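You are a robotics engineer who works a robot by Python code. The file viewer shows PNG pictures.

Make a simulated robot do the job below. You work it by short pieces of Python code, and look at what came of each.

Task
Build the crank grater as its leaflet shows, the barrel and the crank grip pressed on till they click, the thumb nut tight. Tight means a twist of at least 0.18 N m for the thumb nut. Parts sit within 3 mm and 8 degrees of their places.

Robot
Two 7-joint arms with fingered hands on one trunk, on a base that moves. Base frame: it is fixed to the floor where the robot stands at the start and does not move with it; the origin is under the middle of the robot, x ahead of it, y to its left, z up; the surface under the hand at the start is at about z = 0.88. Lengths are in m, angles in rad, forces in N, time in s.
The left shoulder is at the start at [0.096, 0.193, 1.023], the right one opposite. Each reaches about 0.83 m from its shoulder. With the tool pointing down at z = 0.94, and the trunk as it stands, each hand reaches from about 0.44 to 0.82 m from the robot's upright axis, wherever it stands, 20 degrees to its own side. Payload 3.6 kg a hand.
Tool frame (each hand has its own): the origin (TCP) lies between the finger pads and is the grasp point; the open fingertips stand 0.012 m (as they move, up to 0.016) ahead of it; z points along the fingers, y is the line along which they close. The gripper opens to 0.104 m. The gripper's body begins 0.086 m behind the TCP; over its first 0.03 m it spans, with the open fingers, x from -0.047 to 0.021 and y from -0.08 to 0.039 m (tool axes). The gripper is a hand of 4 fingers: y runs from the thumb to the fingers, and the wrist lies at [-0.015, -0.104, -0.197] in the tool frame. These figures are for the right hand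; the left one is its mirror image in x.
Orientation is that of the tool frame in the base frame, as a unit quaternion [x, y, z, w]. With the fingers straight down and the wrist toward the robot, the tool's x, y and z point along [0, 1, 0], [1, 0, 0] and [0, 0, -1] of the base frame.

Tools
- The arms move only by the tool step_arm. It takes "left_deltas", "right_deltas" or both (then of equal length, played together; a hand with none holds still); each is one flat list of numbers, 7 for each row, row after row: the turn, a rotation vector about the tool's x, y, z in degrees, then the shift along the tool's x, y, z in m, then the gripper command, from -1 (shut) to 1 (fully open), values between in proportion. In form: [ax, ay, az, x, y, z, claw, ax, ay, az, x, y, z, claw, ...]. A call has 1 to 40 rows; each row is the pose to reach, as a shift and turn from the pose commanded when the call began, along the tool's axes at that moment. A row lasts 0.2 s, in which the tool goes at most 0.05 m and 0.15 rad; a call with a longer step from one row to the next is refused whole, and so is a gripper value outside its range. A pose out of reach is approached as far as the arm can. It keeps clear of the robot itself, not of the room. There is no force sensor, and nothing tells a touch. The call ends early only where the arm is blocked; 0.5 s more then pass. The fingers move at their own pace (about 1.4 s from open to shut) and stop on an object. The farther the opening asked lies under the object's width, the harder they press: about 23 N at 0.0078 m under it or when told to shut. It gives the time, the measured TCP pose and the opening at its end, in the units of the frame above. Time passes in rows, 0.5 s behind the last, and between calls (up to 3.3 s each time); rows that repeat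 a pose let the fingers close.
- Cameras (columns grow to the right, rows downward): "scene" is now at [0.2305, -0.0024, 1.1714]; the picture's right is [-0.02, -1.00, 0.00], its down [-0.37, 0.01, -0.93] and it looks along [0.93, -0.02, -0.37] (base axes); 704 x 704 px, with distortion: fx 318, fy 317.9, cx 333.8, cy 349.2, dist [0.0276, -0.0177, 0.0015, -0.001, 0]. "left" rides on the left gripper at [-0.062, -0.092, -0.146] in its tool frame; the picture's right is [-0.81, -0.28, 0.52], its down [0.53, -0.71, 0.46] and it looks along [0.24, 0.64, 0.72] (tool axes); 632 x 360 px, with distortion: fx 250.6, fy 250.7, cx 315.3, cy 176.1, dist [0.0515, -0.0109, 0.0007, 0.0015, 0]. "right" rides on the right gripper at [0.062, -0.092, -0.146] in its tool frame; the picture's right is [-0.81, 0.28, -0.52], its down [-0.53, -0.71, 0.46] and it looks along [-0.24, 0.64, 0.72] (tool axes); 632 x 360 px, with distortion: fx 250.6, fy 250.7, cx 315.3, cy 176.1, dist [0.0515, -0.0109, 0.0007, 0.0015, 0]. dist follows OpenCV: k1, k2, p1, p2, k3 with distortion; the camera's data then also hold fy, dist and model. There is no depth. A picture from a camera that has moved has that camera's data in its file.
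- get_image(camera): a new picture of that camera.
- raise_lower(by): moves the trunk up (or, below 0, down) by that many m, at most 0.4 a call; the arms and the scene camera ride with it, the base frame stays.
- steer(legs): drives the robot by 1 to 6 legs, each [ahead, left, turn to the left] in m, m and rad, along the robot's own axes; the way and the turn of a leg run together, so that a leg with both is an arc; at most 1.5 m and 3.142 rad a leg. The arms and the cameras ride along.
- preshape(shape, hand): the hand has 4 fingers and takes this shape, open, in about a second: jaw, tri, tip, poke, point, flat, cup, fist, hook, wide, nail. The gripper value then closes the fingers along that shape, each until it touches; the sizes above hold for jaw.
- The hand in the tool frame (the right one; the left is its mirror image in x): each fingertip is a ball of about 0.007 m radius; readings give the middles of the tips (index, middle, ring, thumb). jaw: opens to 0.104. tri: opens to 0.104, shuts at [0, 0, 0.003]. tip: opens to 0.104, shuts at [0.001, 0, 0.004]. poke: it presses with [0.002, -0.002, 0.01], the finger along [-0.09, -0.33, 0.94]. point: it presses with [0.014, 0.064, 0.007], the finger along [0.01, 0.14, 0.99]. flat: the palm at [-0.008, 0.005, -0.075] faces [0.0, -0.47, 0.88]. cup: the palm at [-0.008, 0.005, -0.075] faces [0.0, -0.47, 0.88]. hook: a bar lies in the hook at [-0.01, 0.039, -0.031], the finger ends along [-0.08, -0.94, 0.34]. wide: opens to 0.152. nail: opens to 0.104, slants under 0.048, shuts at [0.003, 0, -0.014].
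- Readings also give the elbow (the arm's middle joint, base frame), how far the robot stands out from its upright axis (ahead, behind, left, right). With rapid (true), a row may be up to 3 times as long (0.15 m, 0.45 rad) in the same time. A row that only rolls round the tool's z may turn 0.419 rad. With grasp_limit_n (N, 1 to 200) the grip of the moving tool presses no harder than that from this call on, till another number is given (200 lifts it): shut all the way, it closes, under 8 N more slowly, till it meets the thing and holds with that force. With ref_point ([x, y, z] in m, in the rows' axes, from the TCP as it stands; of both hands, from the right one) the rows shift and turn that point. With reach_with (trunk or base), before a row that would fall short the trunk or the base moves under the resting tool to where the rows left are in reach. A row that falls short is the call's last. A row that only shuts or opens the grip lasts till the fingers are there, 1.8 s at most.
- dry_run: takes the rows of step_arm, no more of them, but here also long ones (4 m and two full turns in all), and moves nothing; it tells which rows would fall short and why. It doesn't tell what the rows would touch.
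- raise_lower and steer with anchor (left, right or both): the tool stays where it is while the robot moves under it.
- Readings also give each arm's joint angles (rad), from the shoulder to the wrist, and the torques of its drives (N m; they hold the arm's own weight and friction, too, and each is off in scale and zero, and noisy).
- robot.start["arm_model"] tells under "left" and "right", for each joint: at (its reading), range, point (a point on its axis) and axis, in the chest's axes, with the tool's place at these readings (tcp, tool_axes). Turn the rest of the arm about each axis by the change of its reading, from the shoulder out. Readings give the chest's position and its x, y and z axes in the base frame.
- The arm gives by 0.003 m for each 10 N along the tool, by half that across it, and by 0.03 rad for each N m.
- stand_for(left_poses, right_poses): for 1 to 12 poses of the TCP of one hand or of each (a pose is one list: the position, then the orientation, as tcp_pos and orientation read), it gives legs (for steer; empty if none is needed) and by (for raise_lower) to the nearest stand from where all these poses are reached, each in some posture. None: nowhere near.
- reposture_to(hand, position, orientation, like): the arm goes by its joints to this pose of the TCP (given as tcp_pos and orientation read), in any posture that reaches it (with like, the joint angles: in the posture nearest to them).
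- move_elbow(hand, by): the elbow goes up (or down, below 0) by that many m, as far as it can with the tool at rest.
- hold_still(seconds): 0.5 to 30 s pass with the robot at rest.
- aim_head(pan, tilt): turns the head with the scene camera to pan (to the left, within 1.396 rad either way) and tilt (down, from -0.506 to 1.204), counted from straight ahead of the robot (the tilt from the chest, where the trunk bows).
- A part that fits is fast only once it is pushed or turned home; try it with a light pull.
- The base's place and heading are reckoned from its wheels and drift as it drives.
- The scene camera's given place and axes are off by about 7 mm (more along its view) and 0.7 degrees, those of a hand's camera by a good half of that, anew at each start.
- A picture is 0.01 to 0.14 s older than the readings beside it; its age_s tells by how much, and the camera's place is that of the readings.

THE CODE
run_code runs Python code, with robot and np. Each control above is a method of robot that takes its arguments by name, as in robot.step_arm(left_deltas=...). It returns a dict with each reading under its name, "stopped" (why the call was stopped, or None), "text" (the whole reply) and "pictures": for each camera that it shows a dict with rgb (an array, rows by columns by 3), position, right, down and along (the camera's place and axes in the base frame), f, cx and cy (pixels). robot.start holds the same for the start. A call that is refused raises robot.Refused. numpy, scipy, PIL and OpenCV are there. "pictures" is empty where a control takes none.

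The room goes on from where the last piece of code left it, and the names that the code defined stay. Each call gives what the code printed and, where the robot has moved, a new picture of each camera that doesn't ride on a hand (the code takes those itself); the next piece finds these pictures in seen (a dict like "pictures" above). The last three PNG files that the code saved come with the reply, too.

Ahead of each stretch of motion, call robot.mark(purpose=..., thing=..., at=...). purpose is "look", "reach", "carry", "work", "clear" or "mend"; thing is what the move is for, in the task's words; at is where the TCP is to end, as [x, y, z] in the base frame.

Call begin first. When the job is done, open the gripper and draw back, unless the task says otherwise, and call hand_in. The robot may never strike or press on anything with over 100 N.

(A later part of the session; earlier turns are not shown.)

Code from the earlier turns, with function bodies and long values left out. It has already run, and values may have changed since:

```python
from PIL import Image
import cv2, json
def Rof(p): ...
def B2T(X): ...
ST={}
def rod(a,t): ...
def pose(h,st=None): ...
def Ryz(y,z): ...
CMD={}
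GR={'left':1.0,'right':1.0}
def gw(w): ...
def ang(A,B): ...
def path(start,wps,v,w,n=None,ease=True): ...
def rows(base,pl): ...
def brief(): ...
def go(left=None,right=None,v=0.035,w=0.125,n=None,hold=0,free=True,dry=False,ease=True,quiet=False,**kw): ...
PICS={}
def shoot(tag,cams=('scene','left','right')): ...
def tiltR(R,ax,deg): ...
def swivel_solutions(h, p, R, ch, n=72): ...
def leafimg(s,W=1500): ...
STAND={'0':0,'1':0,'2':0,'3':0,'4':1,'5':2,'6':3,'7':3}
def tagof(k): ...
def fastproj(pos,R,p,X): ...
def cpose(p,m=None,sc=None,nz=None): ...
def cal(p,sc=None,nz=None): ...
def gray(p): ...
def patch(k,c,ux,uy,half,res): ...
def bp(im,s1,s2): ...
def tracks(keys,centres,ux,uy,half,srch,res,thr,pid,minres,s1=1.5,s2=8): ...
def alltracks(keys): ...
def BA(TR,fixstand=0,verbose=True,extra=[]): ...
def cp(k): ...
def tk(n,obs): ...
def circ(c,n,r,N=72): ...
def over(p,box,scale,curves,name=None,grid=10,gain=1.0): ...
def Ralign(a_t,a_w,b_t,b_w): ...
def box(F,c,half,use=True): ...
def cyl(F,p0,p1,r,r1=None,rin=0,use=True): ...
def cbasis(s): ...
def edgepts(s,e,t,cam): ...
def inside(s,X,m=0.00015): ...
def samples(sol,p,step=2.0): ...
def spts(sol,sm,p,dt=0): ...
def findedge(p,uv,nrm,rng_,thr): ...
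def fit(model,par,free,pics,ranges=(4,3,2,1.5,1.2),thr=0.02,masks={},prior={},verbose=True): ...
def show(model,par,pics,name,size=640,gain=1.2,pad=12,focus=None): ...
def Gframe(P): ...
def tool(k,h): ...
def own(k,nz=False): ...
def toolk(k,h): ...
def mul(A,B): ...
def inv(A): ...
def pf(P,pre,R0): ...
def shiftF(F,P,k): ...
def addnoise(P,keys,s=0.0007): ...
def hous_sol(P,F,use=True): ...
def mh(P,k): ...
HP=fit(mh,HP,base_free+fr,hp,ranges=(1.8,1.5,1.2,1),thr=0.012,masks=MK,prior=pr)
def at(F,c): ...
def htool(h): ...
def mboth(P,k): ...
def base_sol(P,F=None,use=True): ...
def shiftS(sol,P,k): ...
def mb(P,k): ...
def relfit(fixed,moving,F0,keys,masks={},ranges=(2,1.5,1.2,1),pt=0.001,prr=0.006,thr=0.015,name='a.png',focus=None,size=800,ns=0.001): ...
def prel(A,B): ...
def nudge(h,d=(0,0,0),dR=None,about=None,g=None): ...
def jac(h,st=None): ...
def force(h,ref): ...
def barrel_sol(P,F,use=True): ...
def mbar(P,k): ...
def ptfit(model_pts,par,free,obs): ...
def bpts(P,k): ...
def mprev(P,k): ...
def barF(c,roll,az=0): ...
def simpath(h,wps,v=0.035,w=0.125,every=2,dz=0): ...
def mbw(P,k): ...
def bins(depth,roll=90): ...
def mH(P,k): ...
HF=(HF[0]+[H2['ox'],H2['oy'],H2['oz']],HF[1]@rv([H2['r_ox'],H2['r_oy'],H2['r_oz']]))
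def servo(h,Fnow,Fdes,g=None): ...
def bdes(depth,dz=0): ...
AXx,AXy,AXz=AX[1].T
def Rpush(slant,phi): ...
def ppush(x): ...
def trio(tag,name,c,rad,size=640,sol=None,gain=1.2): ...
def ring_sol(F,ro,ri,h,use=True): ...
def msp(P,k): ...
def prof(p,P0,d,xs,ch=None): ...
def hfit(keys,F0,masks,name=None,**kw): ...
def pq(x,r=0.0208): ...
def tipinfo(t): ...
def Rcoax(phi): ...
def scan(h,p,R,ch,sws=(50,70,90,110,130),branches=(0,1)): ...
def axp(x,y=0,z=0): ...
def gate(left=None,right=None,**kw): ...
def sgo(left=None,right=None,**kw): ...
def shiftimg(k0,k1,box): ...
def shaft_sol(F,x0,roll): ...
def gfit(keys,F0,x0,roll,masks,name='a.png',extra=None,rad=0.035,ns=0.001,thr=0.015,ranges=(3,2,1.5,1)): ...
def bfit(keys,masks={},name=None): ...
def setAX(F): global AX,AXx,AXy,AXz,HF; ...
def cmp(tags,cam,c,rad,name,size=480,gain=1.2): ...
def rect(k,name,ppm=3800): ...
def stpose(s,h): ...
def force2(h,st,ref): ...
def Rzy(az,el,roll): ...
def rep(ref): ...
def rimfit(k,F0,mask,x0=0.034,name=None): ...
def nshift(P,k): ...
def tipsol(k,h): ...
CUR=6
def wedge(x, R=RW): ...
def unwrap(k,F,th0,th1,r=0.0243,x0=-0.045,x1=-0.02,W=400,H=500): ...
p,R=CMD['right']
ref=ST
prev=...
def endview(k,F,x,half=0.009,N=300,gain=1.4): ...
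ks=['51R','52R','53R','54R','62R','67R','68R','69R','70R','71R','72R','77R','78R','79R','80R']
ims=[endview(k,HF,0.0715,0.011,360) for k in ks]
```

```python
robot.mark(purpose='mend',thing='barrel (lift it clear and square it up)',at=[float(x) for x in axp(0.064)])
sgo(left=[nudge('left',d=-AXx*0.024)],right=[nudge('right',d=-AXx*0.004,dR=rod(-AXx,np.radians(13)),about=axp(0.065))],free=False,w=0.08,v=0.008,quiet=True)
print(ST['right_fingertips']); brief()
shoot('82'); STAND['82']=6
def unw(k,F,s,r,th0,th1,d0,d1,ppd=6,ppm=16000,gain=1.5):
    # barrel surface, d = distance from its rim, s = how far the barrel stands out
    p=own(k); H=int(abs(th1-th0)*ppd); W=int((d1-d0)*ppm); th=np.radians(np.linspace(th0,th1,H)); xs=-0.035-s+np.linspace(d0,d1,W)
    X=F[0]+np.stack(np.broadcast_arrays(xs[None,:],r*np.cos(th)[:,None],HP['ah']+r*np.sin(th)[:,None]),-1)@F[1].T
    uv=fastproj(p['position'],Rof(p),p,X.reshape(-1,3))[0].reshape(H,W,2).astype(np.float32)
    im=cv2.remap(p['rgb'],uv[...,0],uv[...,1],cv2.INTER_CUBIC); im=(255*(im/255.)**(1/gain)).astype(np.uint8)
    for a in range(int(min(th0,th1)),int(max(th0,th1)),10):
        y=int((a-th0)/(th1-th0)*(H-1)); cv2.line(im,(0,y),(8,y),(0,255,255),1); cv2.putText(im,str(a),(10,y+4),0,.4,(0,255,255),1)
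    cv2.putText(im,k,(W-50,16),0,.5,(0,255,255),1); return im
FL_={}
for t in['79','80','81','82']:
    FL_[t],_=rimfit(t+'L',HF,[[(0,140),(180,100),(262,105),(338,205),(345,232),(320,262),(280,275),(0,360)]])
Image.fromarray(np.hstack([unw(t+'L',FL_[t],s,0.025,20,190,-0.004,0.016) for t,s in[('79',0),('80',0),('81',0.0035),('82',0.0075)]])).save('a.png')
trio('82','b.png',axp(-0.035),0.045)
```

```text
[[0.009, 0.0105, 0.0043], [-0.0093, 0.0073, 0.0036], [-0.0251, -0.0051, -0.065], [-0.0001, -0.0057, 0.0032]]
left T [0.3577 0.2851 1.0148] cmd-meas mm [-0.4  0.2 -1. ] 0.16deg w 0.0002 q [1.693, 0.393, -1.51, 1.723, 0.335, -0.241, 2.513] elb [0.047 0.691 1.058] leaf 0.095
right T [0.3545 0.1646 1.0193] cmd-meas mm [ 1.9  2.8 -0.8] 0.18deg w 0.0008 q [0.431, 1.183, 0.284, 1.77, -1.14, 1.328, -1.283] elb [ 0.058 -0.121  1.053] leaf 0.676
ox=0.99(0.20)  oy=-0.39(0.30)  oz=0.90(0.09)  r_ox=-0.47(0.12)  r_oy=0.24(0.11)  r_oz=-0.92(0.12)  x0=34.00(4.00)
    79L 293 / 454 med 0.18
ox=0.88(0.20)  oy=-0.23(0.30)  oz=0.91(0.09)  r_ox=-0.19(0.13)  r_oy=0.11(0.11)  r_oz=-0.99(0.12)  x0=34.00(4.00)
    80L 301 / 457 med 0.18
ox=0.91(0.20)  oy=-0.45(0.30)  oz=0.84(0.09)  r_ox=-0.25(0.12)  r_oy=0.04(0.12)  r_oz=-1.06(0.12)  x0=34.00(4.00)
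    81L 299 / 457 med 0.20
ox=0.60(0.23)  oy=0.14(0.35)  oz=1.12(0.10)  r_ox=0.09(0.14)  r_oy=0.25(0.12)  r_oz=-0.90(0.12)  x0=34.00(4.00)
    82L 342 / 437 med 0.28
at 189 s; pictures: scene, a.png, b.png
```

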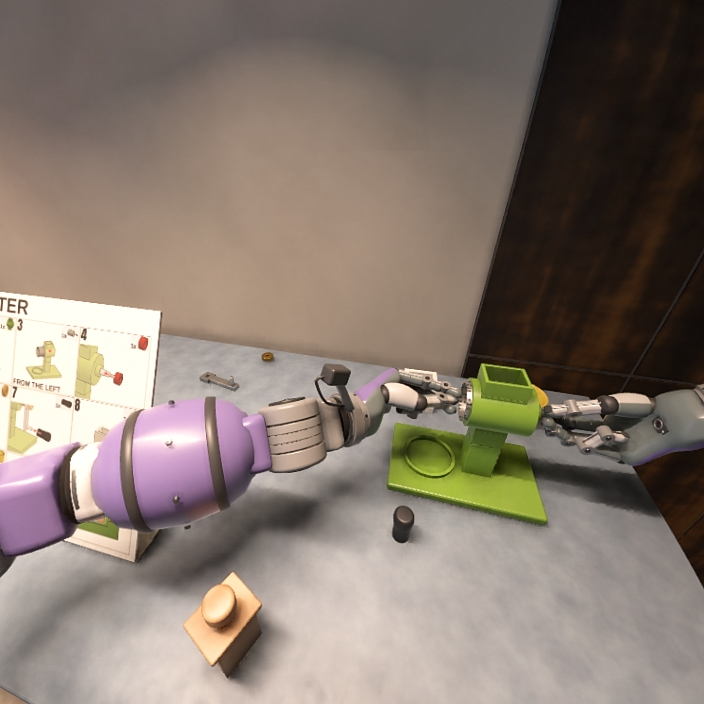

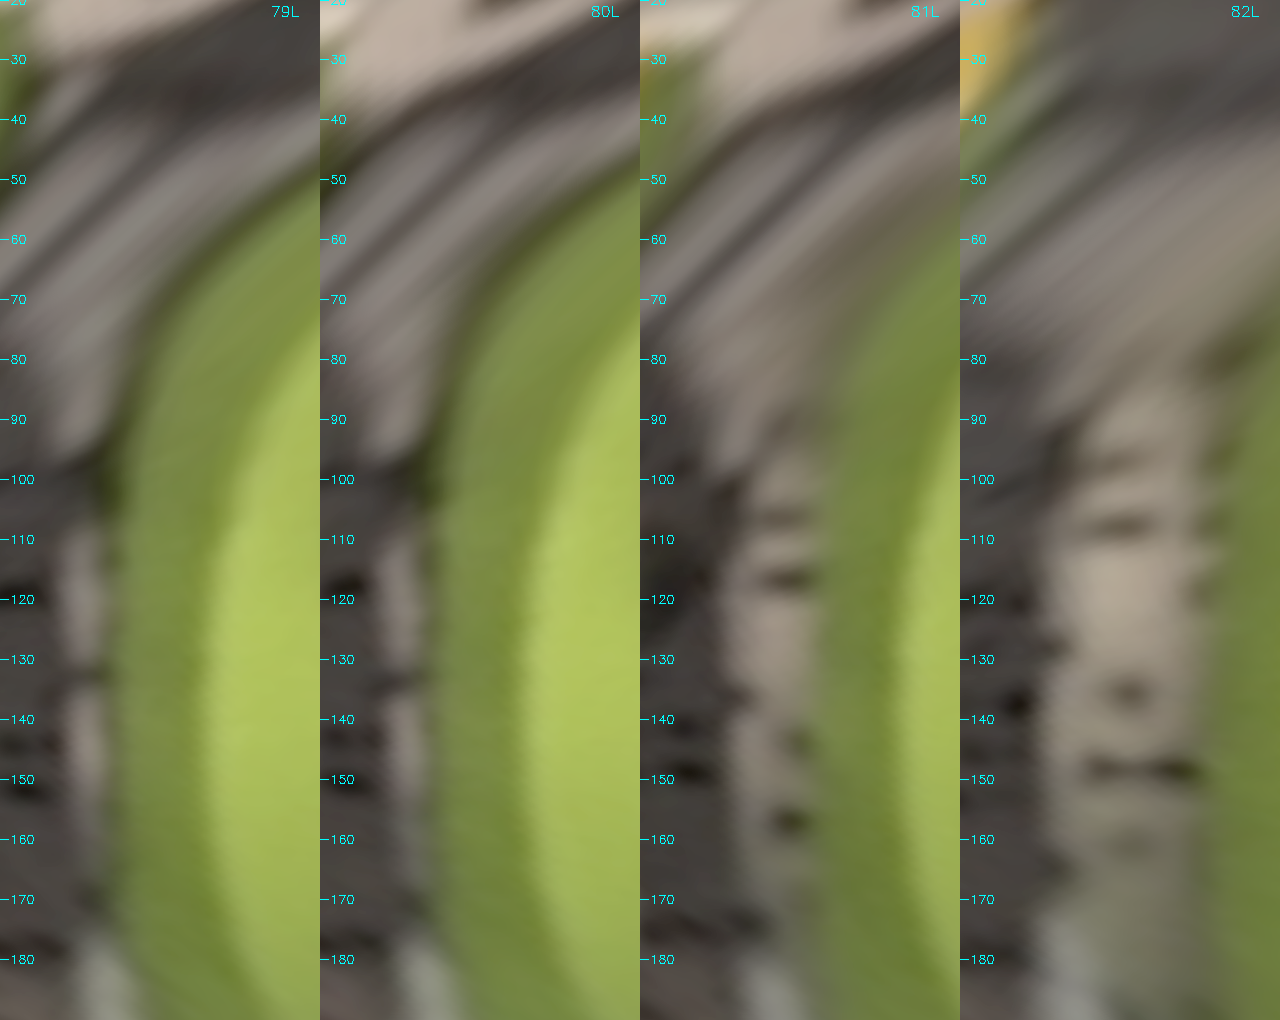

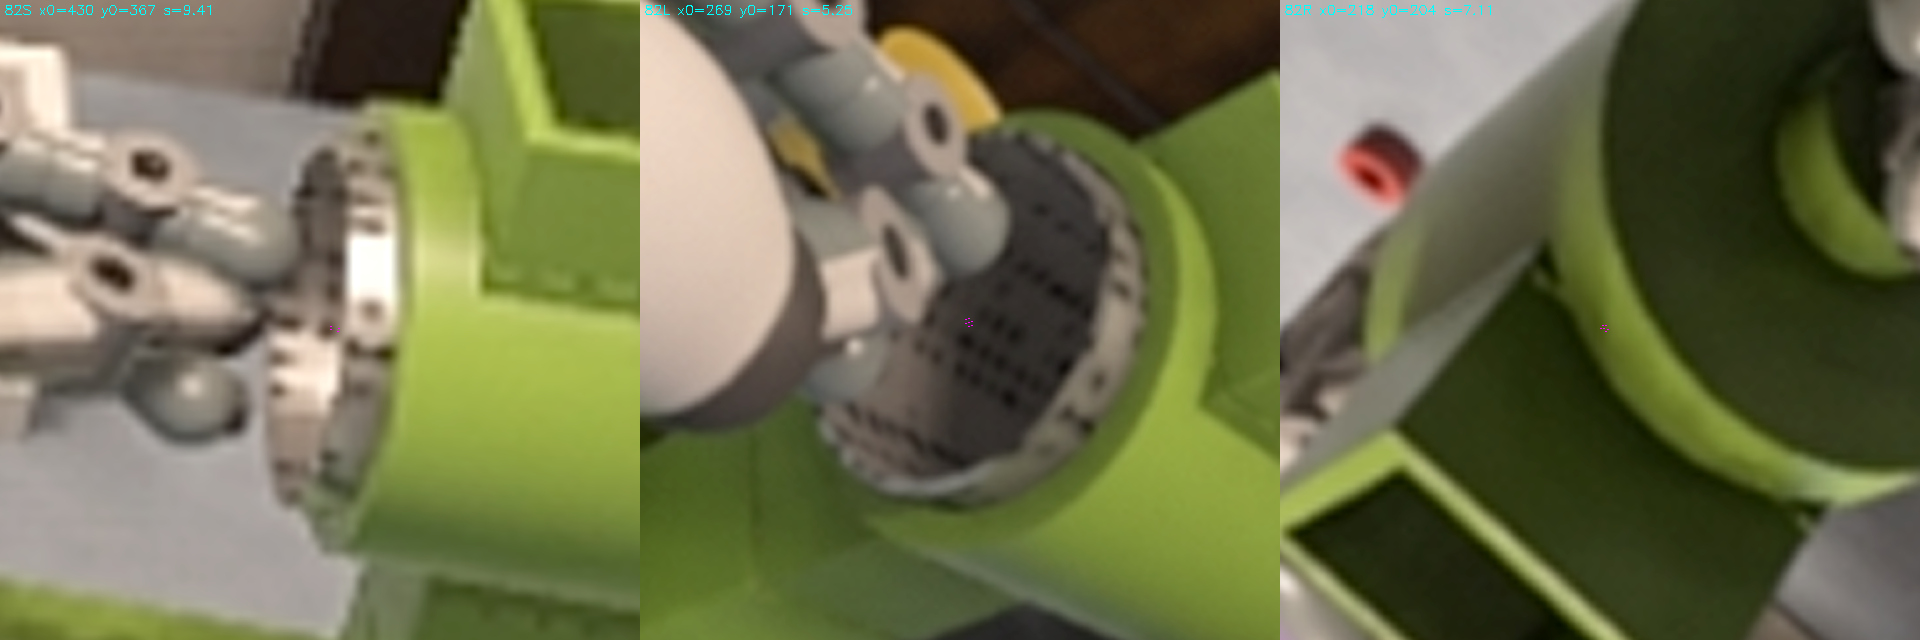

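```python
sgo(right=[nudge('right',d=-AXx*0.001,dR=rod(-AXx,np.radians(8.5)),about=axp(0.065))],free=False,w=0.08,quiet=True)
shoot('83'); STAND['83']=6
p,R=CMD['right']
sgo(right=[(p,R,gw(0.024),0.0005),(p+AXx*0.002,R,gw(0.024),0.001),(p+AXx*0.03,R,gw(0.024),0.012)],free=False,quiet=True)
shoot('84'); STAND['84']=6; brief()
LS2=[[(0,140),(180,100),(262,105),(338,205),(345,232),(320,262),(280,275),(0,360)]]
for t in['83','84']: FL_[t],_=rimfit(t+'L',HF,LS2)
Image.fromarray(np.hstack([unw(t+'L',FL_[t],s,0.025,80,190,-0.004,0.016) for t,s in[('82',0.0075),('83',0.0085),('84',0.0085)]])).save('a.png')
Image.fromarray(endview('84R',HF,0.0635,0.011,600)).save('b.png')
```

```text
left T [0.3578 0.2851 1.0147] cmd-meas mm [-0.5  0.1 -0.9] 0.16deg w 0.0002 q [1.693, 0.393, -1.51, 1.723, 0.335, -0.241, 2.513] elb [0.047 0.691 1.058] leaf 0.095
right T [0.3551 0.1357 1.021 ] cmd-meas mm [ 1.7  2.8 -2.1] 0.39deg w 0.0241 q [0.466, 1.239, 0.248, 1.644, -1.042, 1.447, -1.269] elb [ 0.064 -0.124  1.07 ] leaf 0.706
ox=0.67(0.22)  oy=0.13(0.33)  oz=1.14(0.10)  r_ox=0.29(0.12)  r_oy=0.32(0.12)  r_oz=-1.09(0.14)  x0=34.00(4.00)
    83L 338 / 437 med 0.28
ox=0.68(0.21)  oy=0.43(0.31)  oz=1.12(0.10)  r_ox=0.45(0.13)  r_oy=0.50(0.11)  r_oz=-0.98(0.12)  x0=34.00(4.00)
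    84L 341 / 437 med 0.27
at 192 s; pictures: scene, a.png, b.png
```

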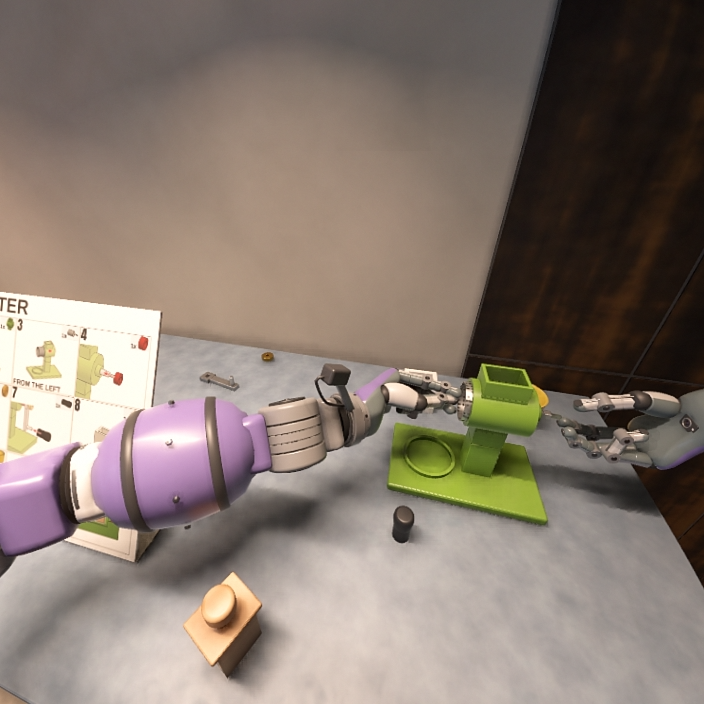

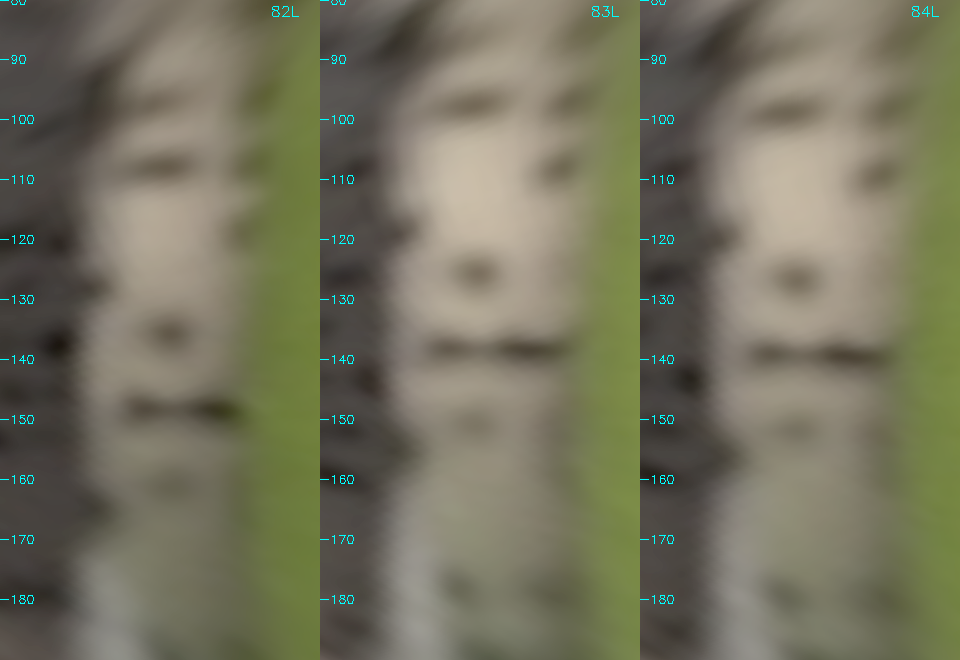

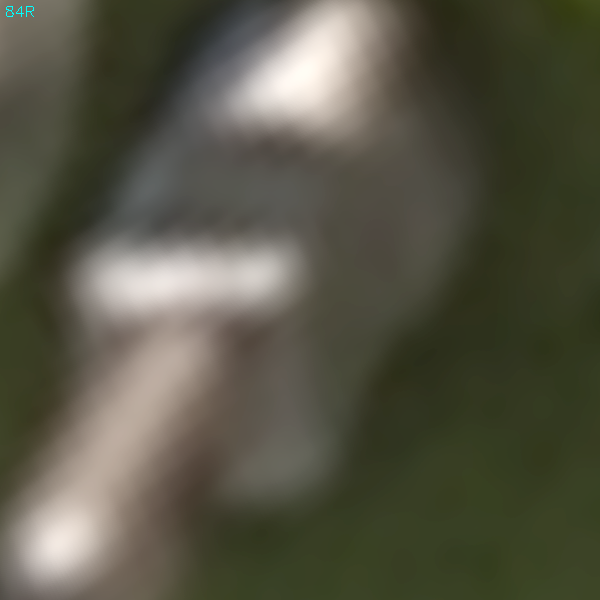

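```python
RC=[[(632,120),(410,98),(322,150),(312,185),(345,195),(335,225),(285,225),(280,270),(330,320),(632,360)]]
F5,P5=gfit(['84S','84L','84R'],HF,0.026,0.0,{'84L':[[(0,140),(180,100),(262,105),(338,175),(368,215),(340,262),(280,275),(0,360)]],'84R':RC,'84S':[[(440,380),(475,380),(475,430),(440,430)]]},name=None)
setAX(F5)
go(right=[nudge('right',g=-1)],free=False,quiet=True,grasp_limit_n=10); ft=np.array(ST['right_fingertips']); print(ft)
Fn=toolk('84R','right'); R=Fn[1]; off=nshift(P5,'84R')-R@np.array([ft[3][0],ft[3][1]*0.6,0])
w1=servo('right',Fn,(axp(0.088)+off,R)); w2=servo('right',Fn,(axp(0.0625)+off,R))
robot.mark(purpose='mend',thing='barrel (lift it clear)',at=[float(x) for x in w2[0]])
ref=ST
sgo(right=[(*w1,0.006),(*w2,0.005)],free=False,quiet=True); rep(ref)
shoot('85'); STAND['85']=6
trio('85','b.png',axp(-0.05),0.05); trio('85','c.png',axp(0.055),0.03)
FL_['85']=FL_['84']
Image.fromarray(np.hstack([unw(t+'L',FL_[t],s,0.025,80,190,-0.004,0.03) for t,s in[('84',0.0085),('85',0.031)]])).save('a.png')
```

```text
ox=-0.44(0.61)  oy=-0.76(0.59)  oz=0.33(0.52)  r_ox=0.07(0.09)  r_oy=0.48(0.09)  r_oz=-0.99(0.09)  x0=23.66(0.49)  r_roll=10.77(7.17)  n_84Sx=0.13(0.73)  n_84Sy=-0.82(0.58)  n_84Sz=0.75(0.61)  n_84Lx=0.87(0.61)  n_84Ly=0.87(0.60)  n_84Lz=0.74(0.52)  n_84Rx=-1.11(0.61)  n_84Ry=-0.24(0.62)  n_84Rz=-1.16(0.53)
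    84S 187 / 279 med 0.21    84L 303 / 456 med 0.26    84R 280 / 386 med 0.21
AX [0.3558 0.2313 1.0176] dir [-0.39  0.01]
[[ 0.0091  0.0033  0.0037]
 [-0.0083  0.003   0.0042]
 [-0.0248 -0.0066 -0.0557]
 [ 0.0004 -0.006   0.0029]]
   left [0.3578 0.285  1.0147] F [0.1 0.3 0.2] w 0.0002
   right [0.3557 0.1684 1.0116] F [ 0.7  1.5 -0.3] w 0.0001
at 195 s; pictures: scene, b.png, c.png, a.png
```

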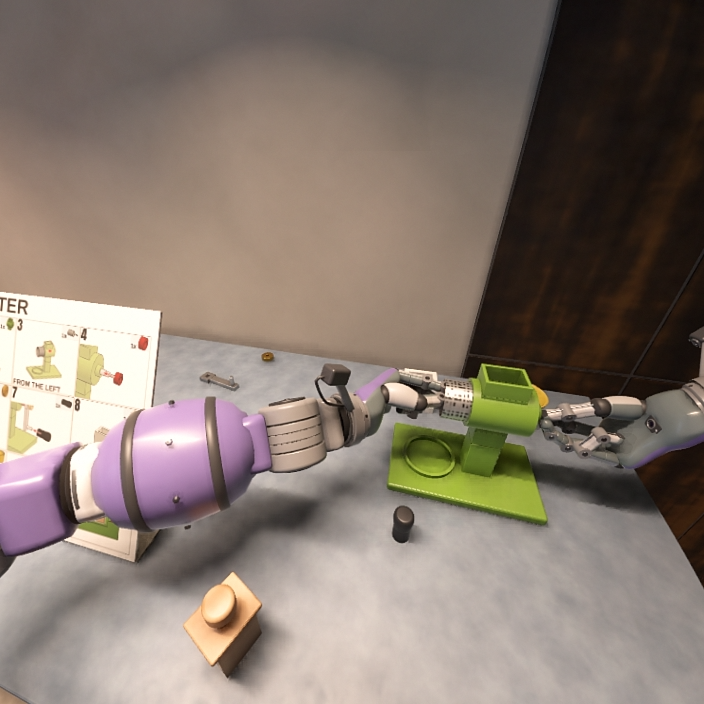

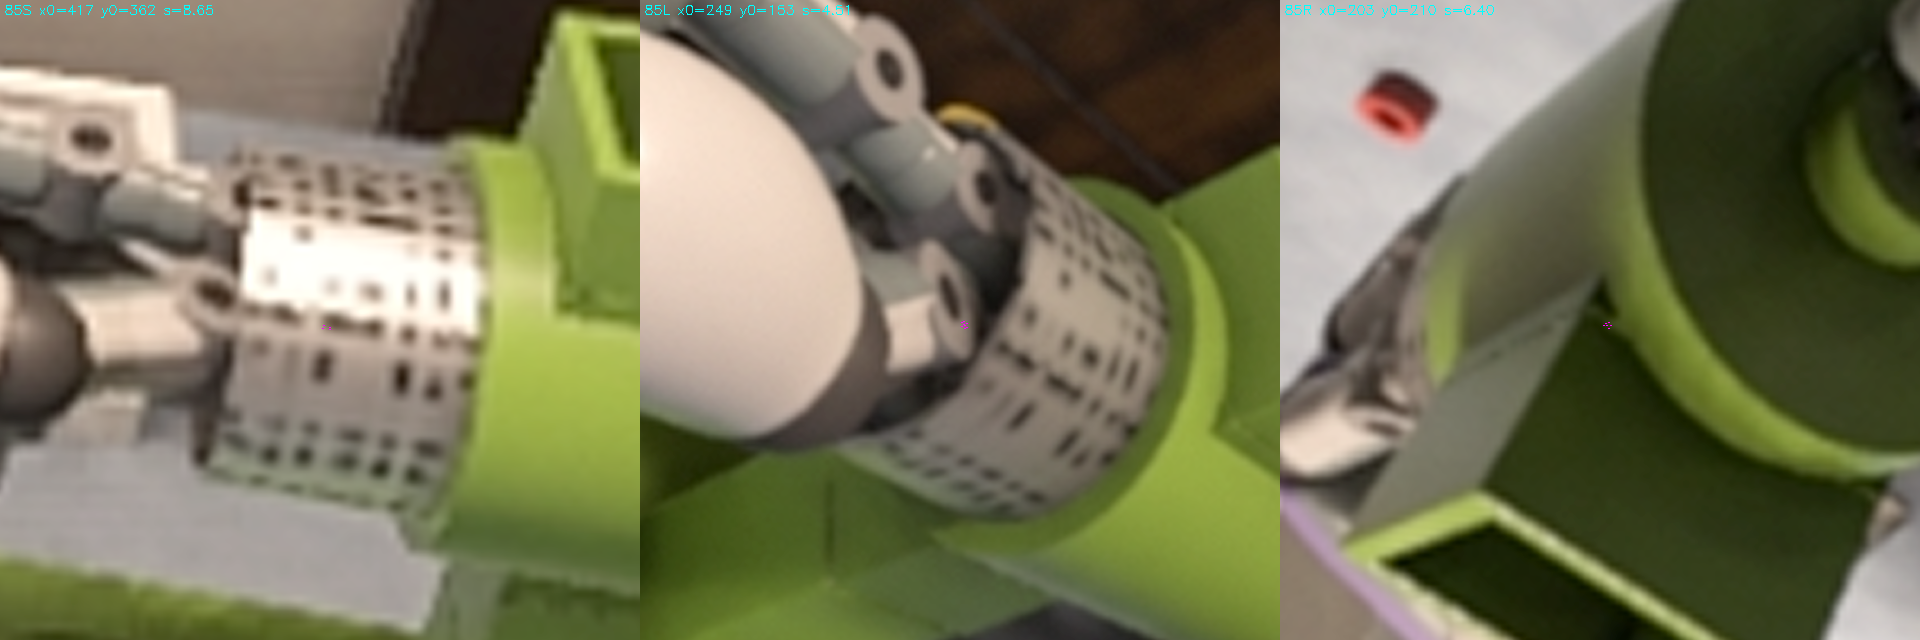

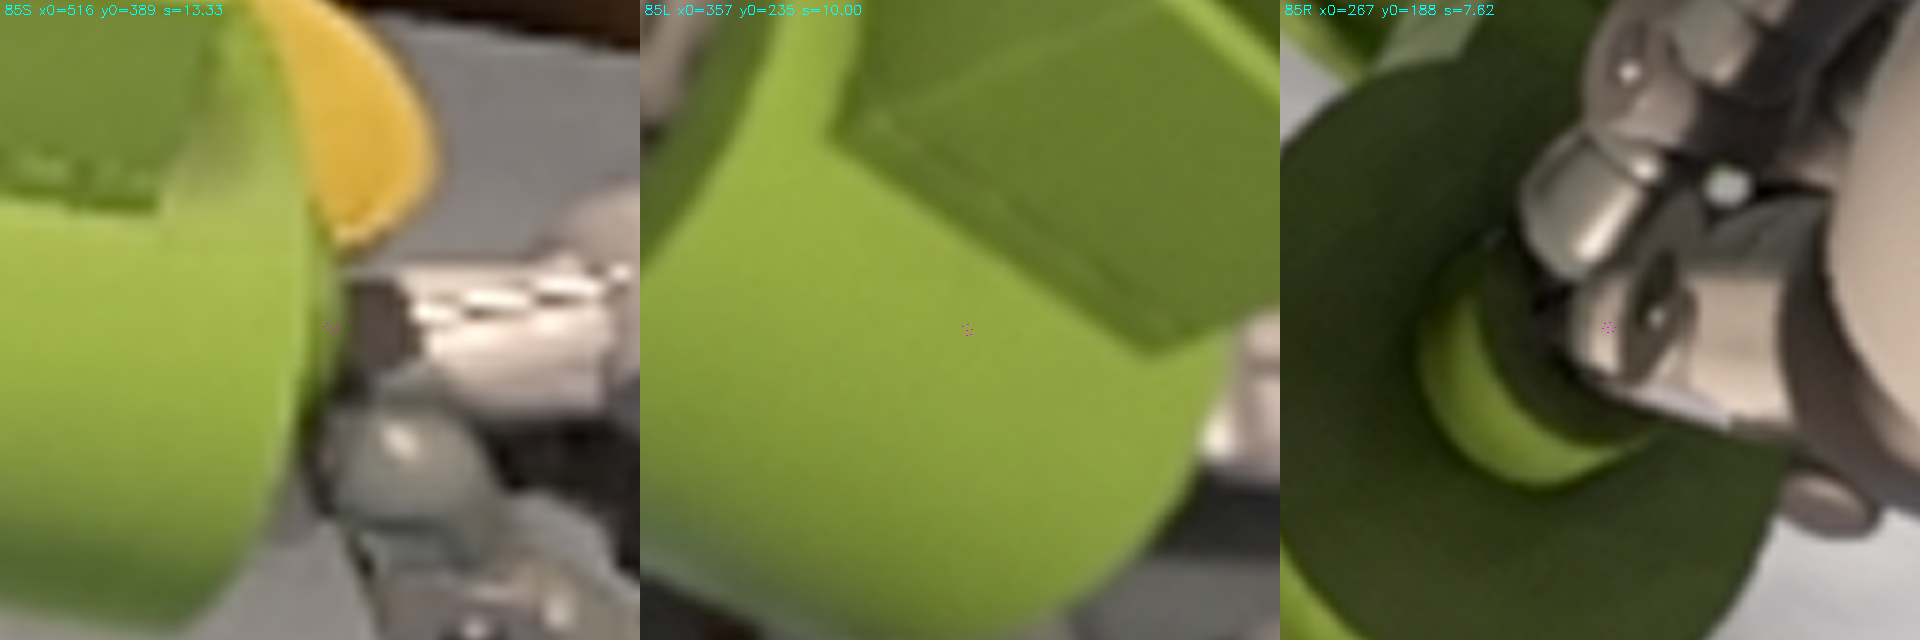

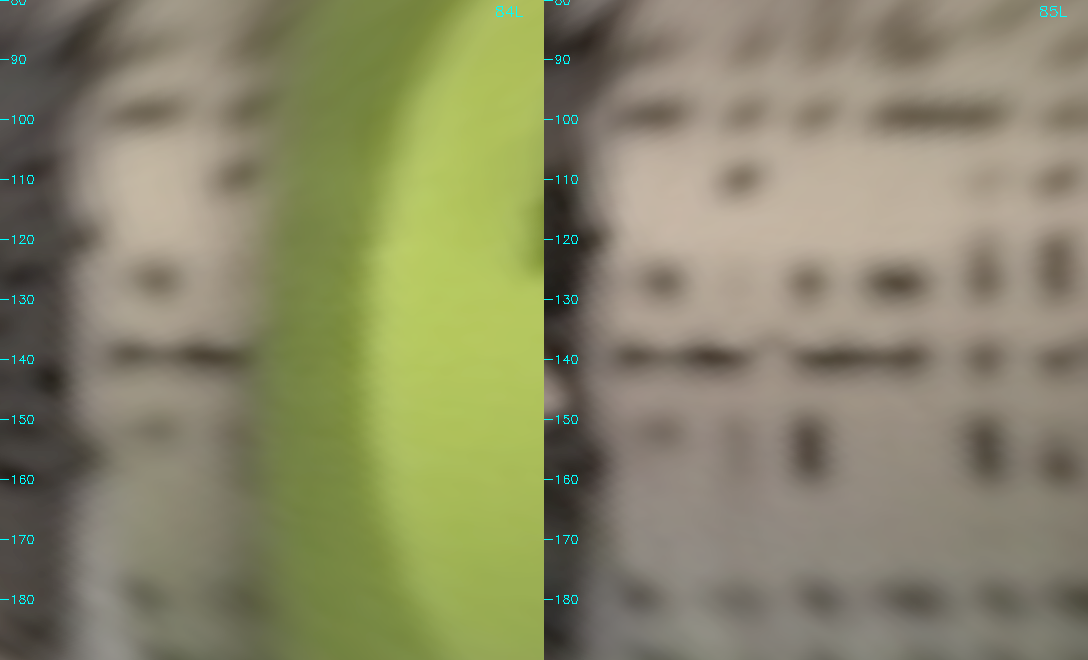

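```python
robot.mark(purpose='work',thing='barrel (press till it clicks)',at=[float(x) for x in wedge(-0.04)])
p,R=CMD['right']; dp=R@np.array([ft[3][0]+0.0005,ft[3][1]*0.6-0.001,0])
GR['right']=gw(0.038)
sgo(right=[(p+AXx*0.001+dp,R,gw(0.038),0.0012)],free=False,quiet=True,grasp_limit_n=15); print(ST['right_grip_width'])
refL=ST
sgo(left=[nudge('left',d=AXx*0.015)],right=[(p-AXx*0.0105+dp,R,gw(0.036))],free=False,quiet=True,n=4); refR=ST
shoot('86'); STAND['86']=6; print(force2('left',ST,refL))
sgo(left=[nudge('left',d=AXx*0.009)],right=[nudge('right',g=-1)],free=False,quiet=True,n=3,grasp_limit_n=15)
shoot('87'); STAND['87']=6; print(force2('left',ST,refL),force2('right',ST,refR)); brief()
LS3=[[(0,140),(180,100),(262,105),(338,165),(365,215),(340,262),(280,275),(0,360)]]
for t in['86','87']: FL_[t],_=rimfit(t+'L',HF,LS3)
Image.fromarray(np.hstack([unw(t+'L',FL_[t],s,0.025,80,190,-0.004,0.03) for t,s in[('86',0.023),('87',0.014)]])).save('a.png')
trio('87','b.png',axp(-0.04),0.05); trio('87','c.png',axp(0.055),0.03)
```

```text
0.0384
[ 1.1 -1.9 -0.7]
[-0.4 -0.4  0. ] [0.2 0.4 2.2]
left T [0.3572 0.2595 1.0144] cmd-meas mm [-0.   1.7 -0.6] 0.16deg w 0.0002 q [1.667, 0.33, -1.485, 1.705, 0.319, -0.288, 2.501] elb [0.055 0.674 1.049] leaf 0.101
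right T [0.3559 0.1779 1.016 ] cmd-meas mm [ 1.7  2.  -0.5] 0.42deg w 0.0157 q [0.586, 1.227, 0.094, 1.724, -1.082, 1.358, -1.183] elb [ 0.075 -0.117  1.066] leaf 0.665
ox=0.52(0.24)  oy=1.28(0.41)  oz=0.83(0.11)  r_ox=0.40(0.14)  r_oy=-0.16(0.15)  r_oz=-0.23(0.15)  x0=34.00(4.00)
    86L 236 / 453 med 0.22
ox=-0.87(0.23)  oy=1.44(0.35)  oz=1.41(0.11)  r_ox=-0.87(0.16)  r_oy=0.75(0.13)  r_oz=0.73(0.21)  x0=34.00(4.00)
    87L 201 / 455 med 0.25
at 200 s; pictures: scene, a.png, b.png, c.png
```

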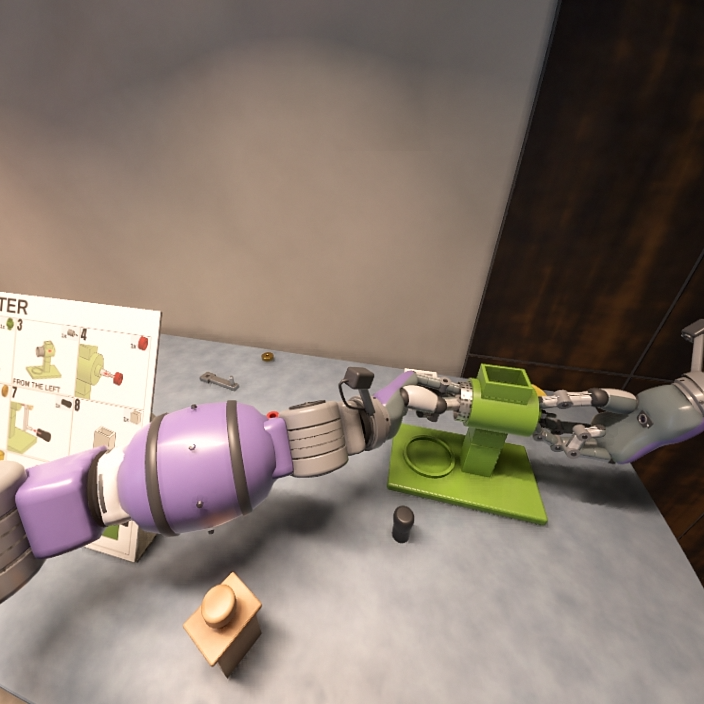

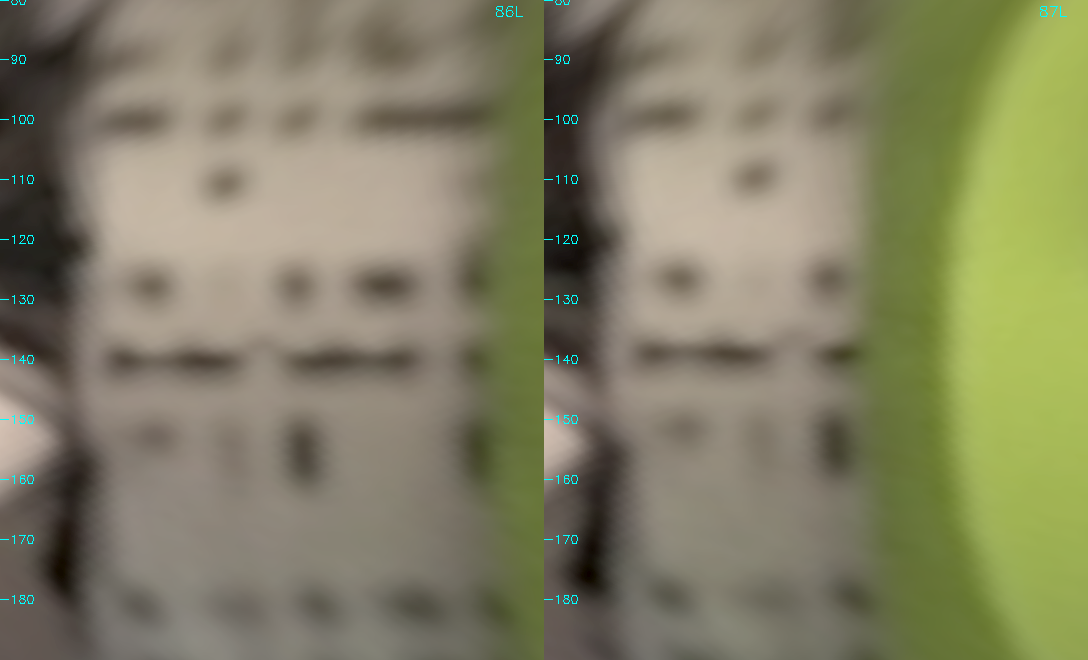

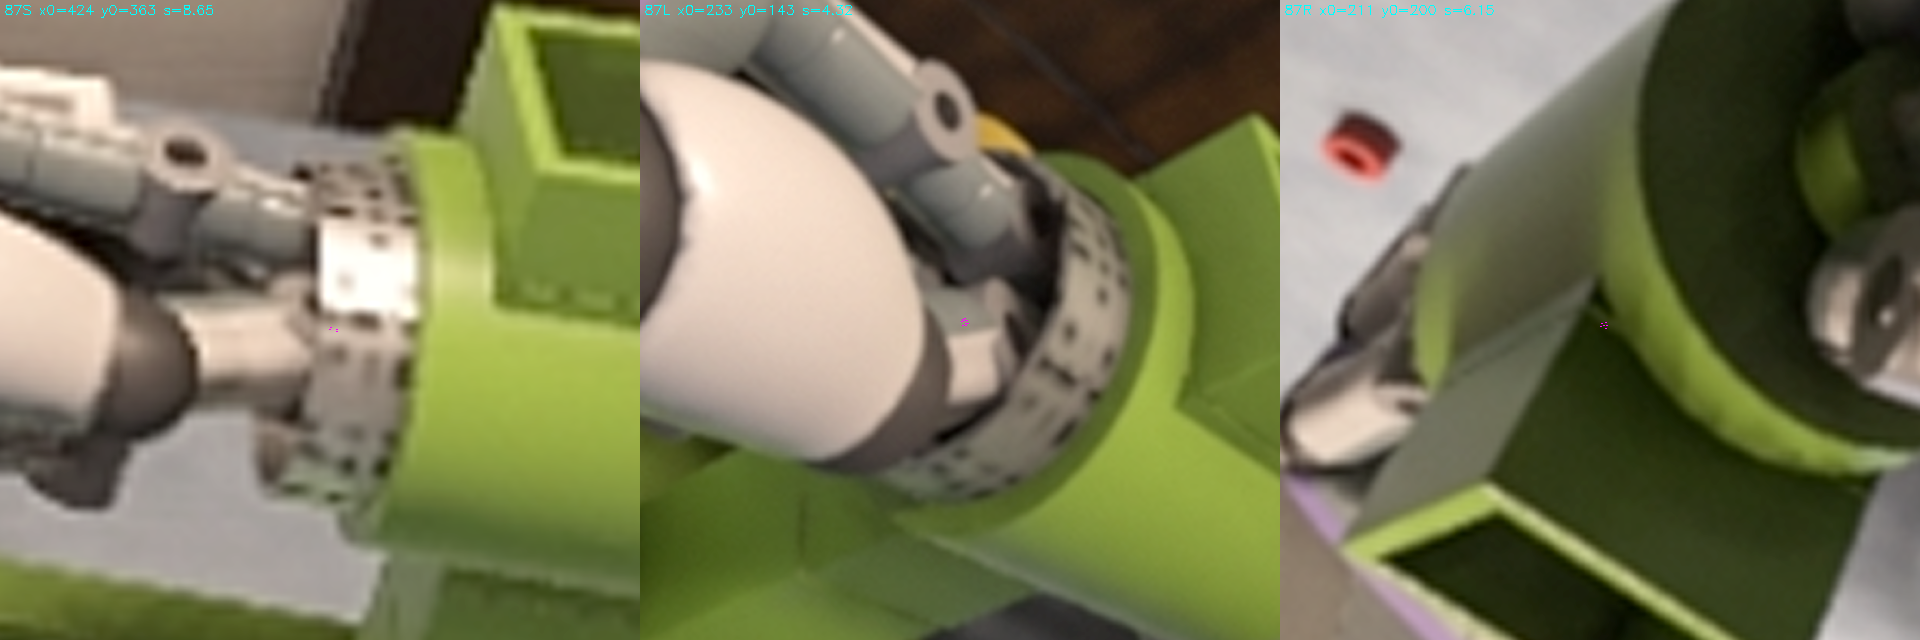

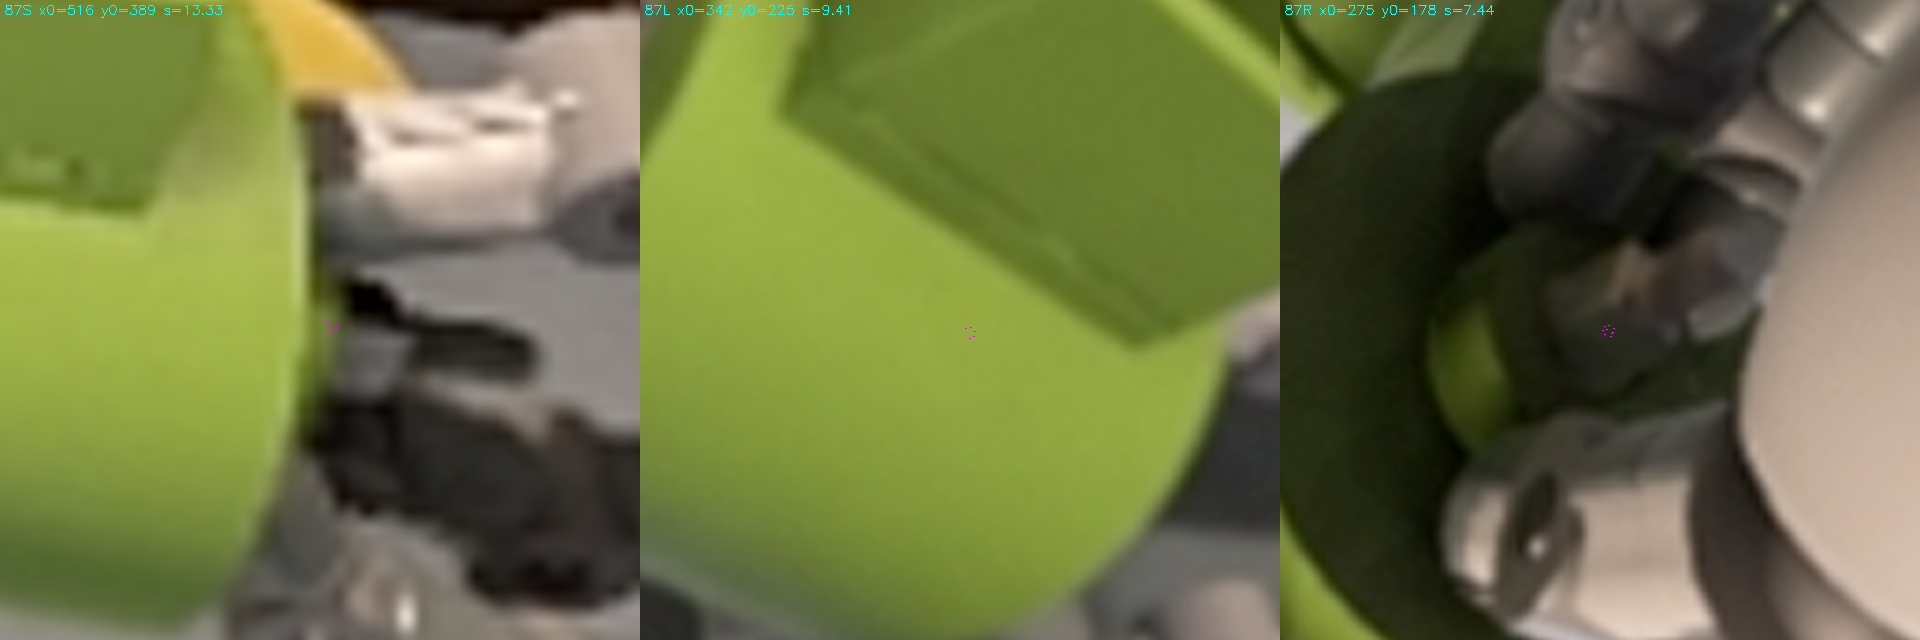

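```python
refL=ST; refR=ST; tags=[]; n=88; FL=0; FR=0
for d in(0.008,0.003,0.003,0.004,0.004,0.005,0.005,0.005):
    dr=float(np.clip((FL+(5 if FL>3 else 0)-FR)/3300,0,0.003))
    go(left=[nudge('left',d=AXx*d)],right=[nudge('right',d=-AXx*dr)],free=False,n=1,v=0.004,quiet=True)
    fl=force2('left',ST,refL); fr=force2('right',ST,refR); FL=-fl[1]; FR=fr[1]; t=str(n); n+=1; shoot(t); STAND[t]=6; tags.append(t)
    print(t,B2T(pose('left')[0]),fl,np.round((B2T(CMD['left'][0])-B2T(pose('left')[0]))*1e3,1),'| R',B2T(pose('right')[0]),fr)
    if FL>22 or abs(fl[0])>12 or abs(fl[2])>12: break
for t in tags: FL_[t],_=rimfit(t+'L',HF,[[(0,140),(180,100),(262,105),(325,165),(338,205),(330,235),(305,258),(270,262),(0,360)]])
Image.fromarray(np.hstack([unw(t+'L',FL_[t],0,0.025,80,190,-0.009,0.005) for t in tags])).save('a.png')
cmp(tags,'S',axp(0.06),0.03,'b.png',500,gain=1.5)
```

```text
88 [0.3562 0.2536 1.0147] [ 1.6 -1.9 -0.5] [ 1.  -0.4 -0.9] | R [0.3559 0.1784 1.0163] [ 0.3 -1.2 -0.8]
89 [0.3559 0.2499 1.0138] [ 0.2 -0.1 -0.3] [ 1.2  0.4 -0. ] | R [0.3561 0.1798 1.0159] [-0.  -0.1 -0.7]
90 [0.3577 0.2483 1.0142] [ 1.3 -4.2 -1.1] [-0.6 -1.  -0.4] | R [0.3565 0.1798 1.0158] [ 1.1  2.2 -1.3]
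91 [0.3582 0.2455 1.016 ] [ 2.5 -8.4 -2.2] [-1.2 -2.3 -2.2] | R [0.3578 0.1798 1.0155] [ 1.8  7.  -2. ]
92 [0.3558 0.2447 1.015 ] [  3.4 -12.6  -3.1] [ 1.2 -5.4 -1.2] | R [0.3579 0.1799 1.0156] [ 2.5  9.8 -1.9]
93 [0.3572 0.2436 1.0137] [  7.1 -23.3  -2.9] [-0.2 -9.3  0.1] | R [0.3579 0.1799 1.0156] [ 2.4 16.  -1.3]
ox=-1.18(0.19)  oy=3.49(0.30)  oz=1.63(0.12)  r_ox=-1.29(0.12)  r_oy=0.52(0.11)  r_oz=0.38(0.12)  x0=34.00(4.00)
    88L 302 / 466 med 0.30
ox=-1.63(0.20)  oy=2.63(0.30)  oz=2.19(0.12)  r_ox=-1.32(0.12)  r_oy=0.52(0.11)  r_oz=0.48(0.12)  x0=34.00(4.00)
    89L 287 / 469 med 0.27
ox=-2.94(0.20)  oy=2.70(0.31)  oz=1.96(0.12)  r_ox=-1.67(0.11)  r_oy=0.56(0.11)  r_oz=0.42(0.15)  x0=34.00(4.00)
    90L 269 / 473 med 0.28
ox=-0.92(0.21)  oy=2.45(0.28)  oz=1.38(0.10)  r_ox=-1.43(0.14)  r_oy=0.62(0.12)  r_oz=1.34(0.17)  x0=34.00(4.00)
    91L 247 / 470 med 0.28
ox=-2.37(0.20)  oy=2.53(0.26)  oz=3.24(0.10)  r_ox=-1.44(0.14)  r_oy=0.57(0.11)  r_oz=1.47(0.16)  x0=34.00(4.00)
    92L 240 / 470 med 0.21
ox=-0.88(0.19)  oy=1.66(0.26)  oz=1.28(0.10)  r_ox=-1.52(0.13)  r_oy=0.64(0.11)  r_oz=1.48(0.17)  x0=34.00(4.00)
    93L 242 / 477 med 0.22
at 204 s; pictures: scene, a.png, b.png
```

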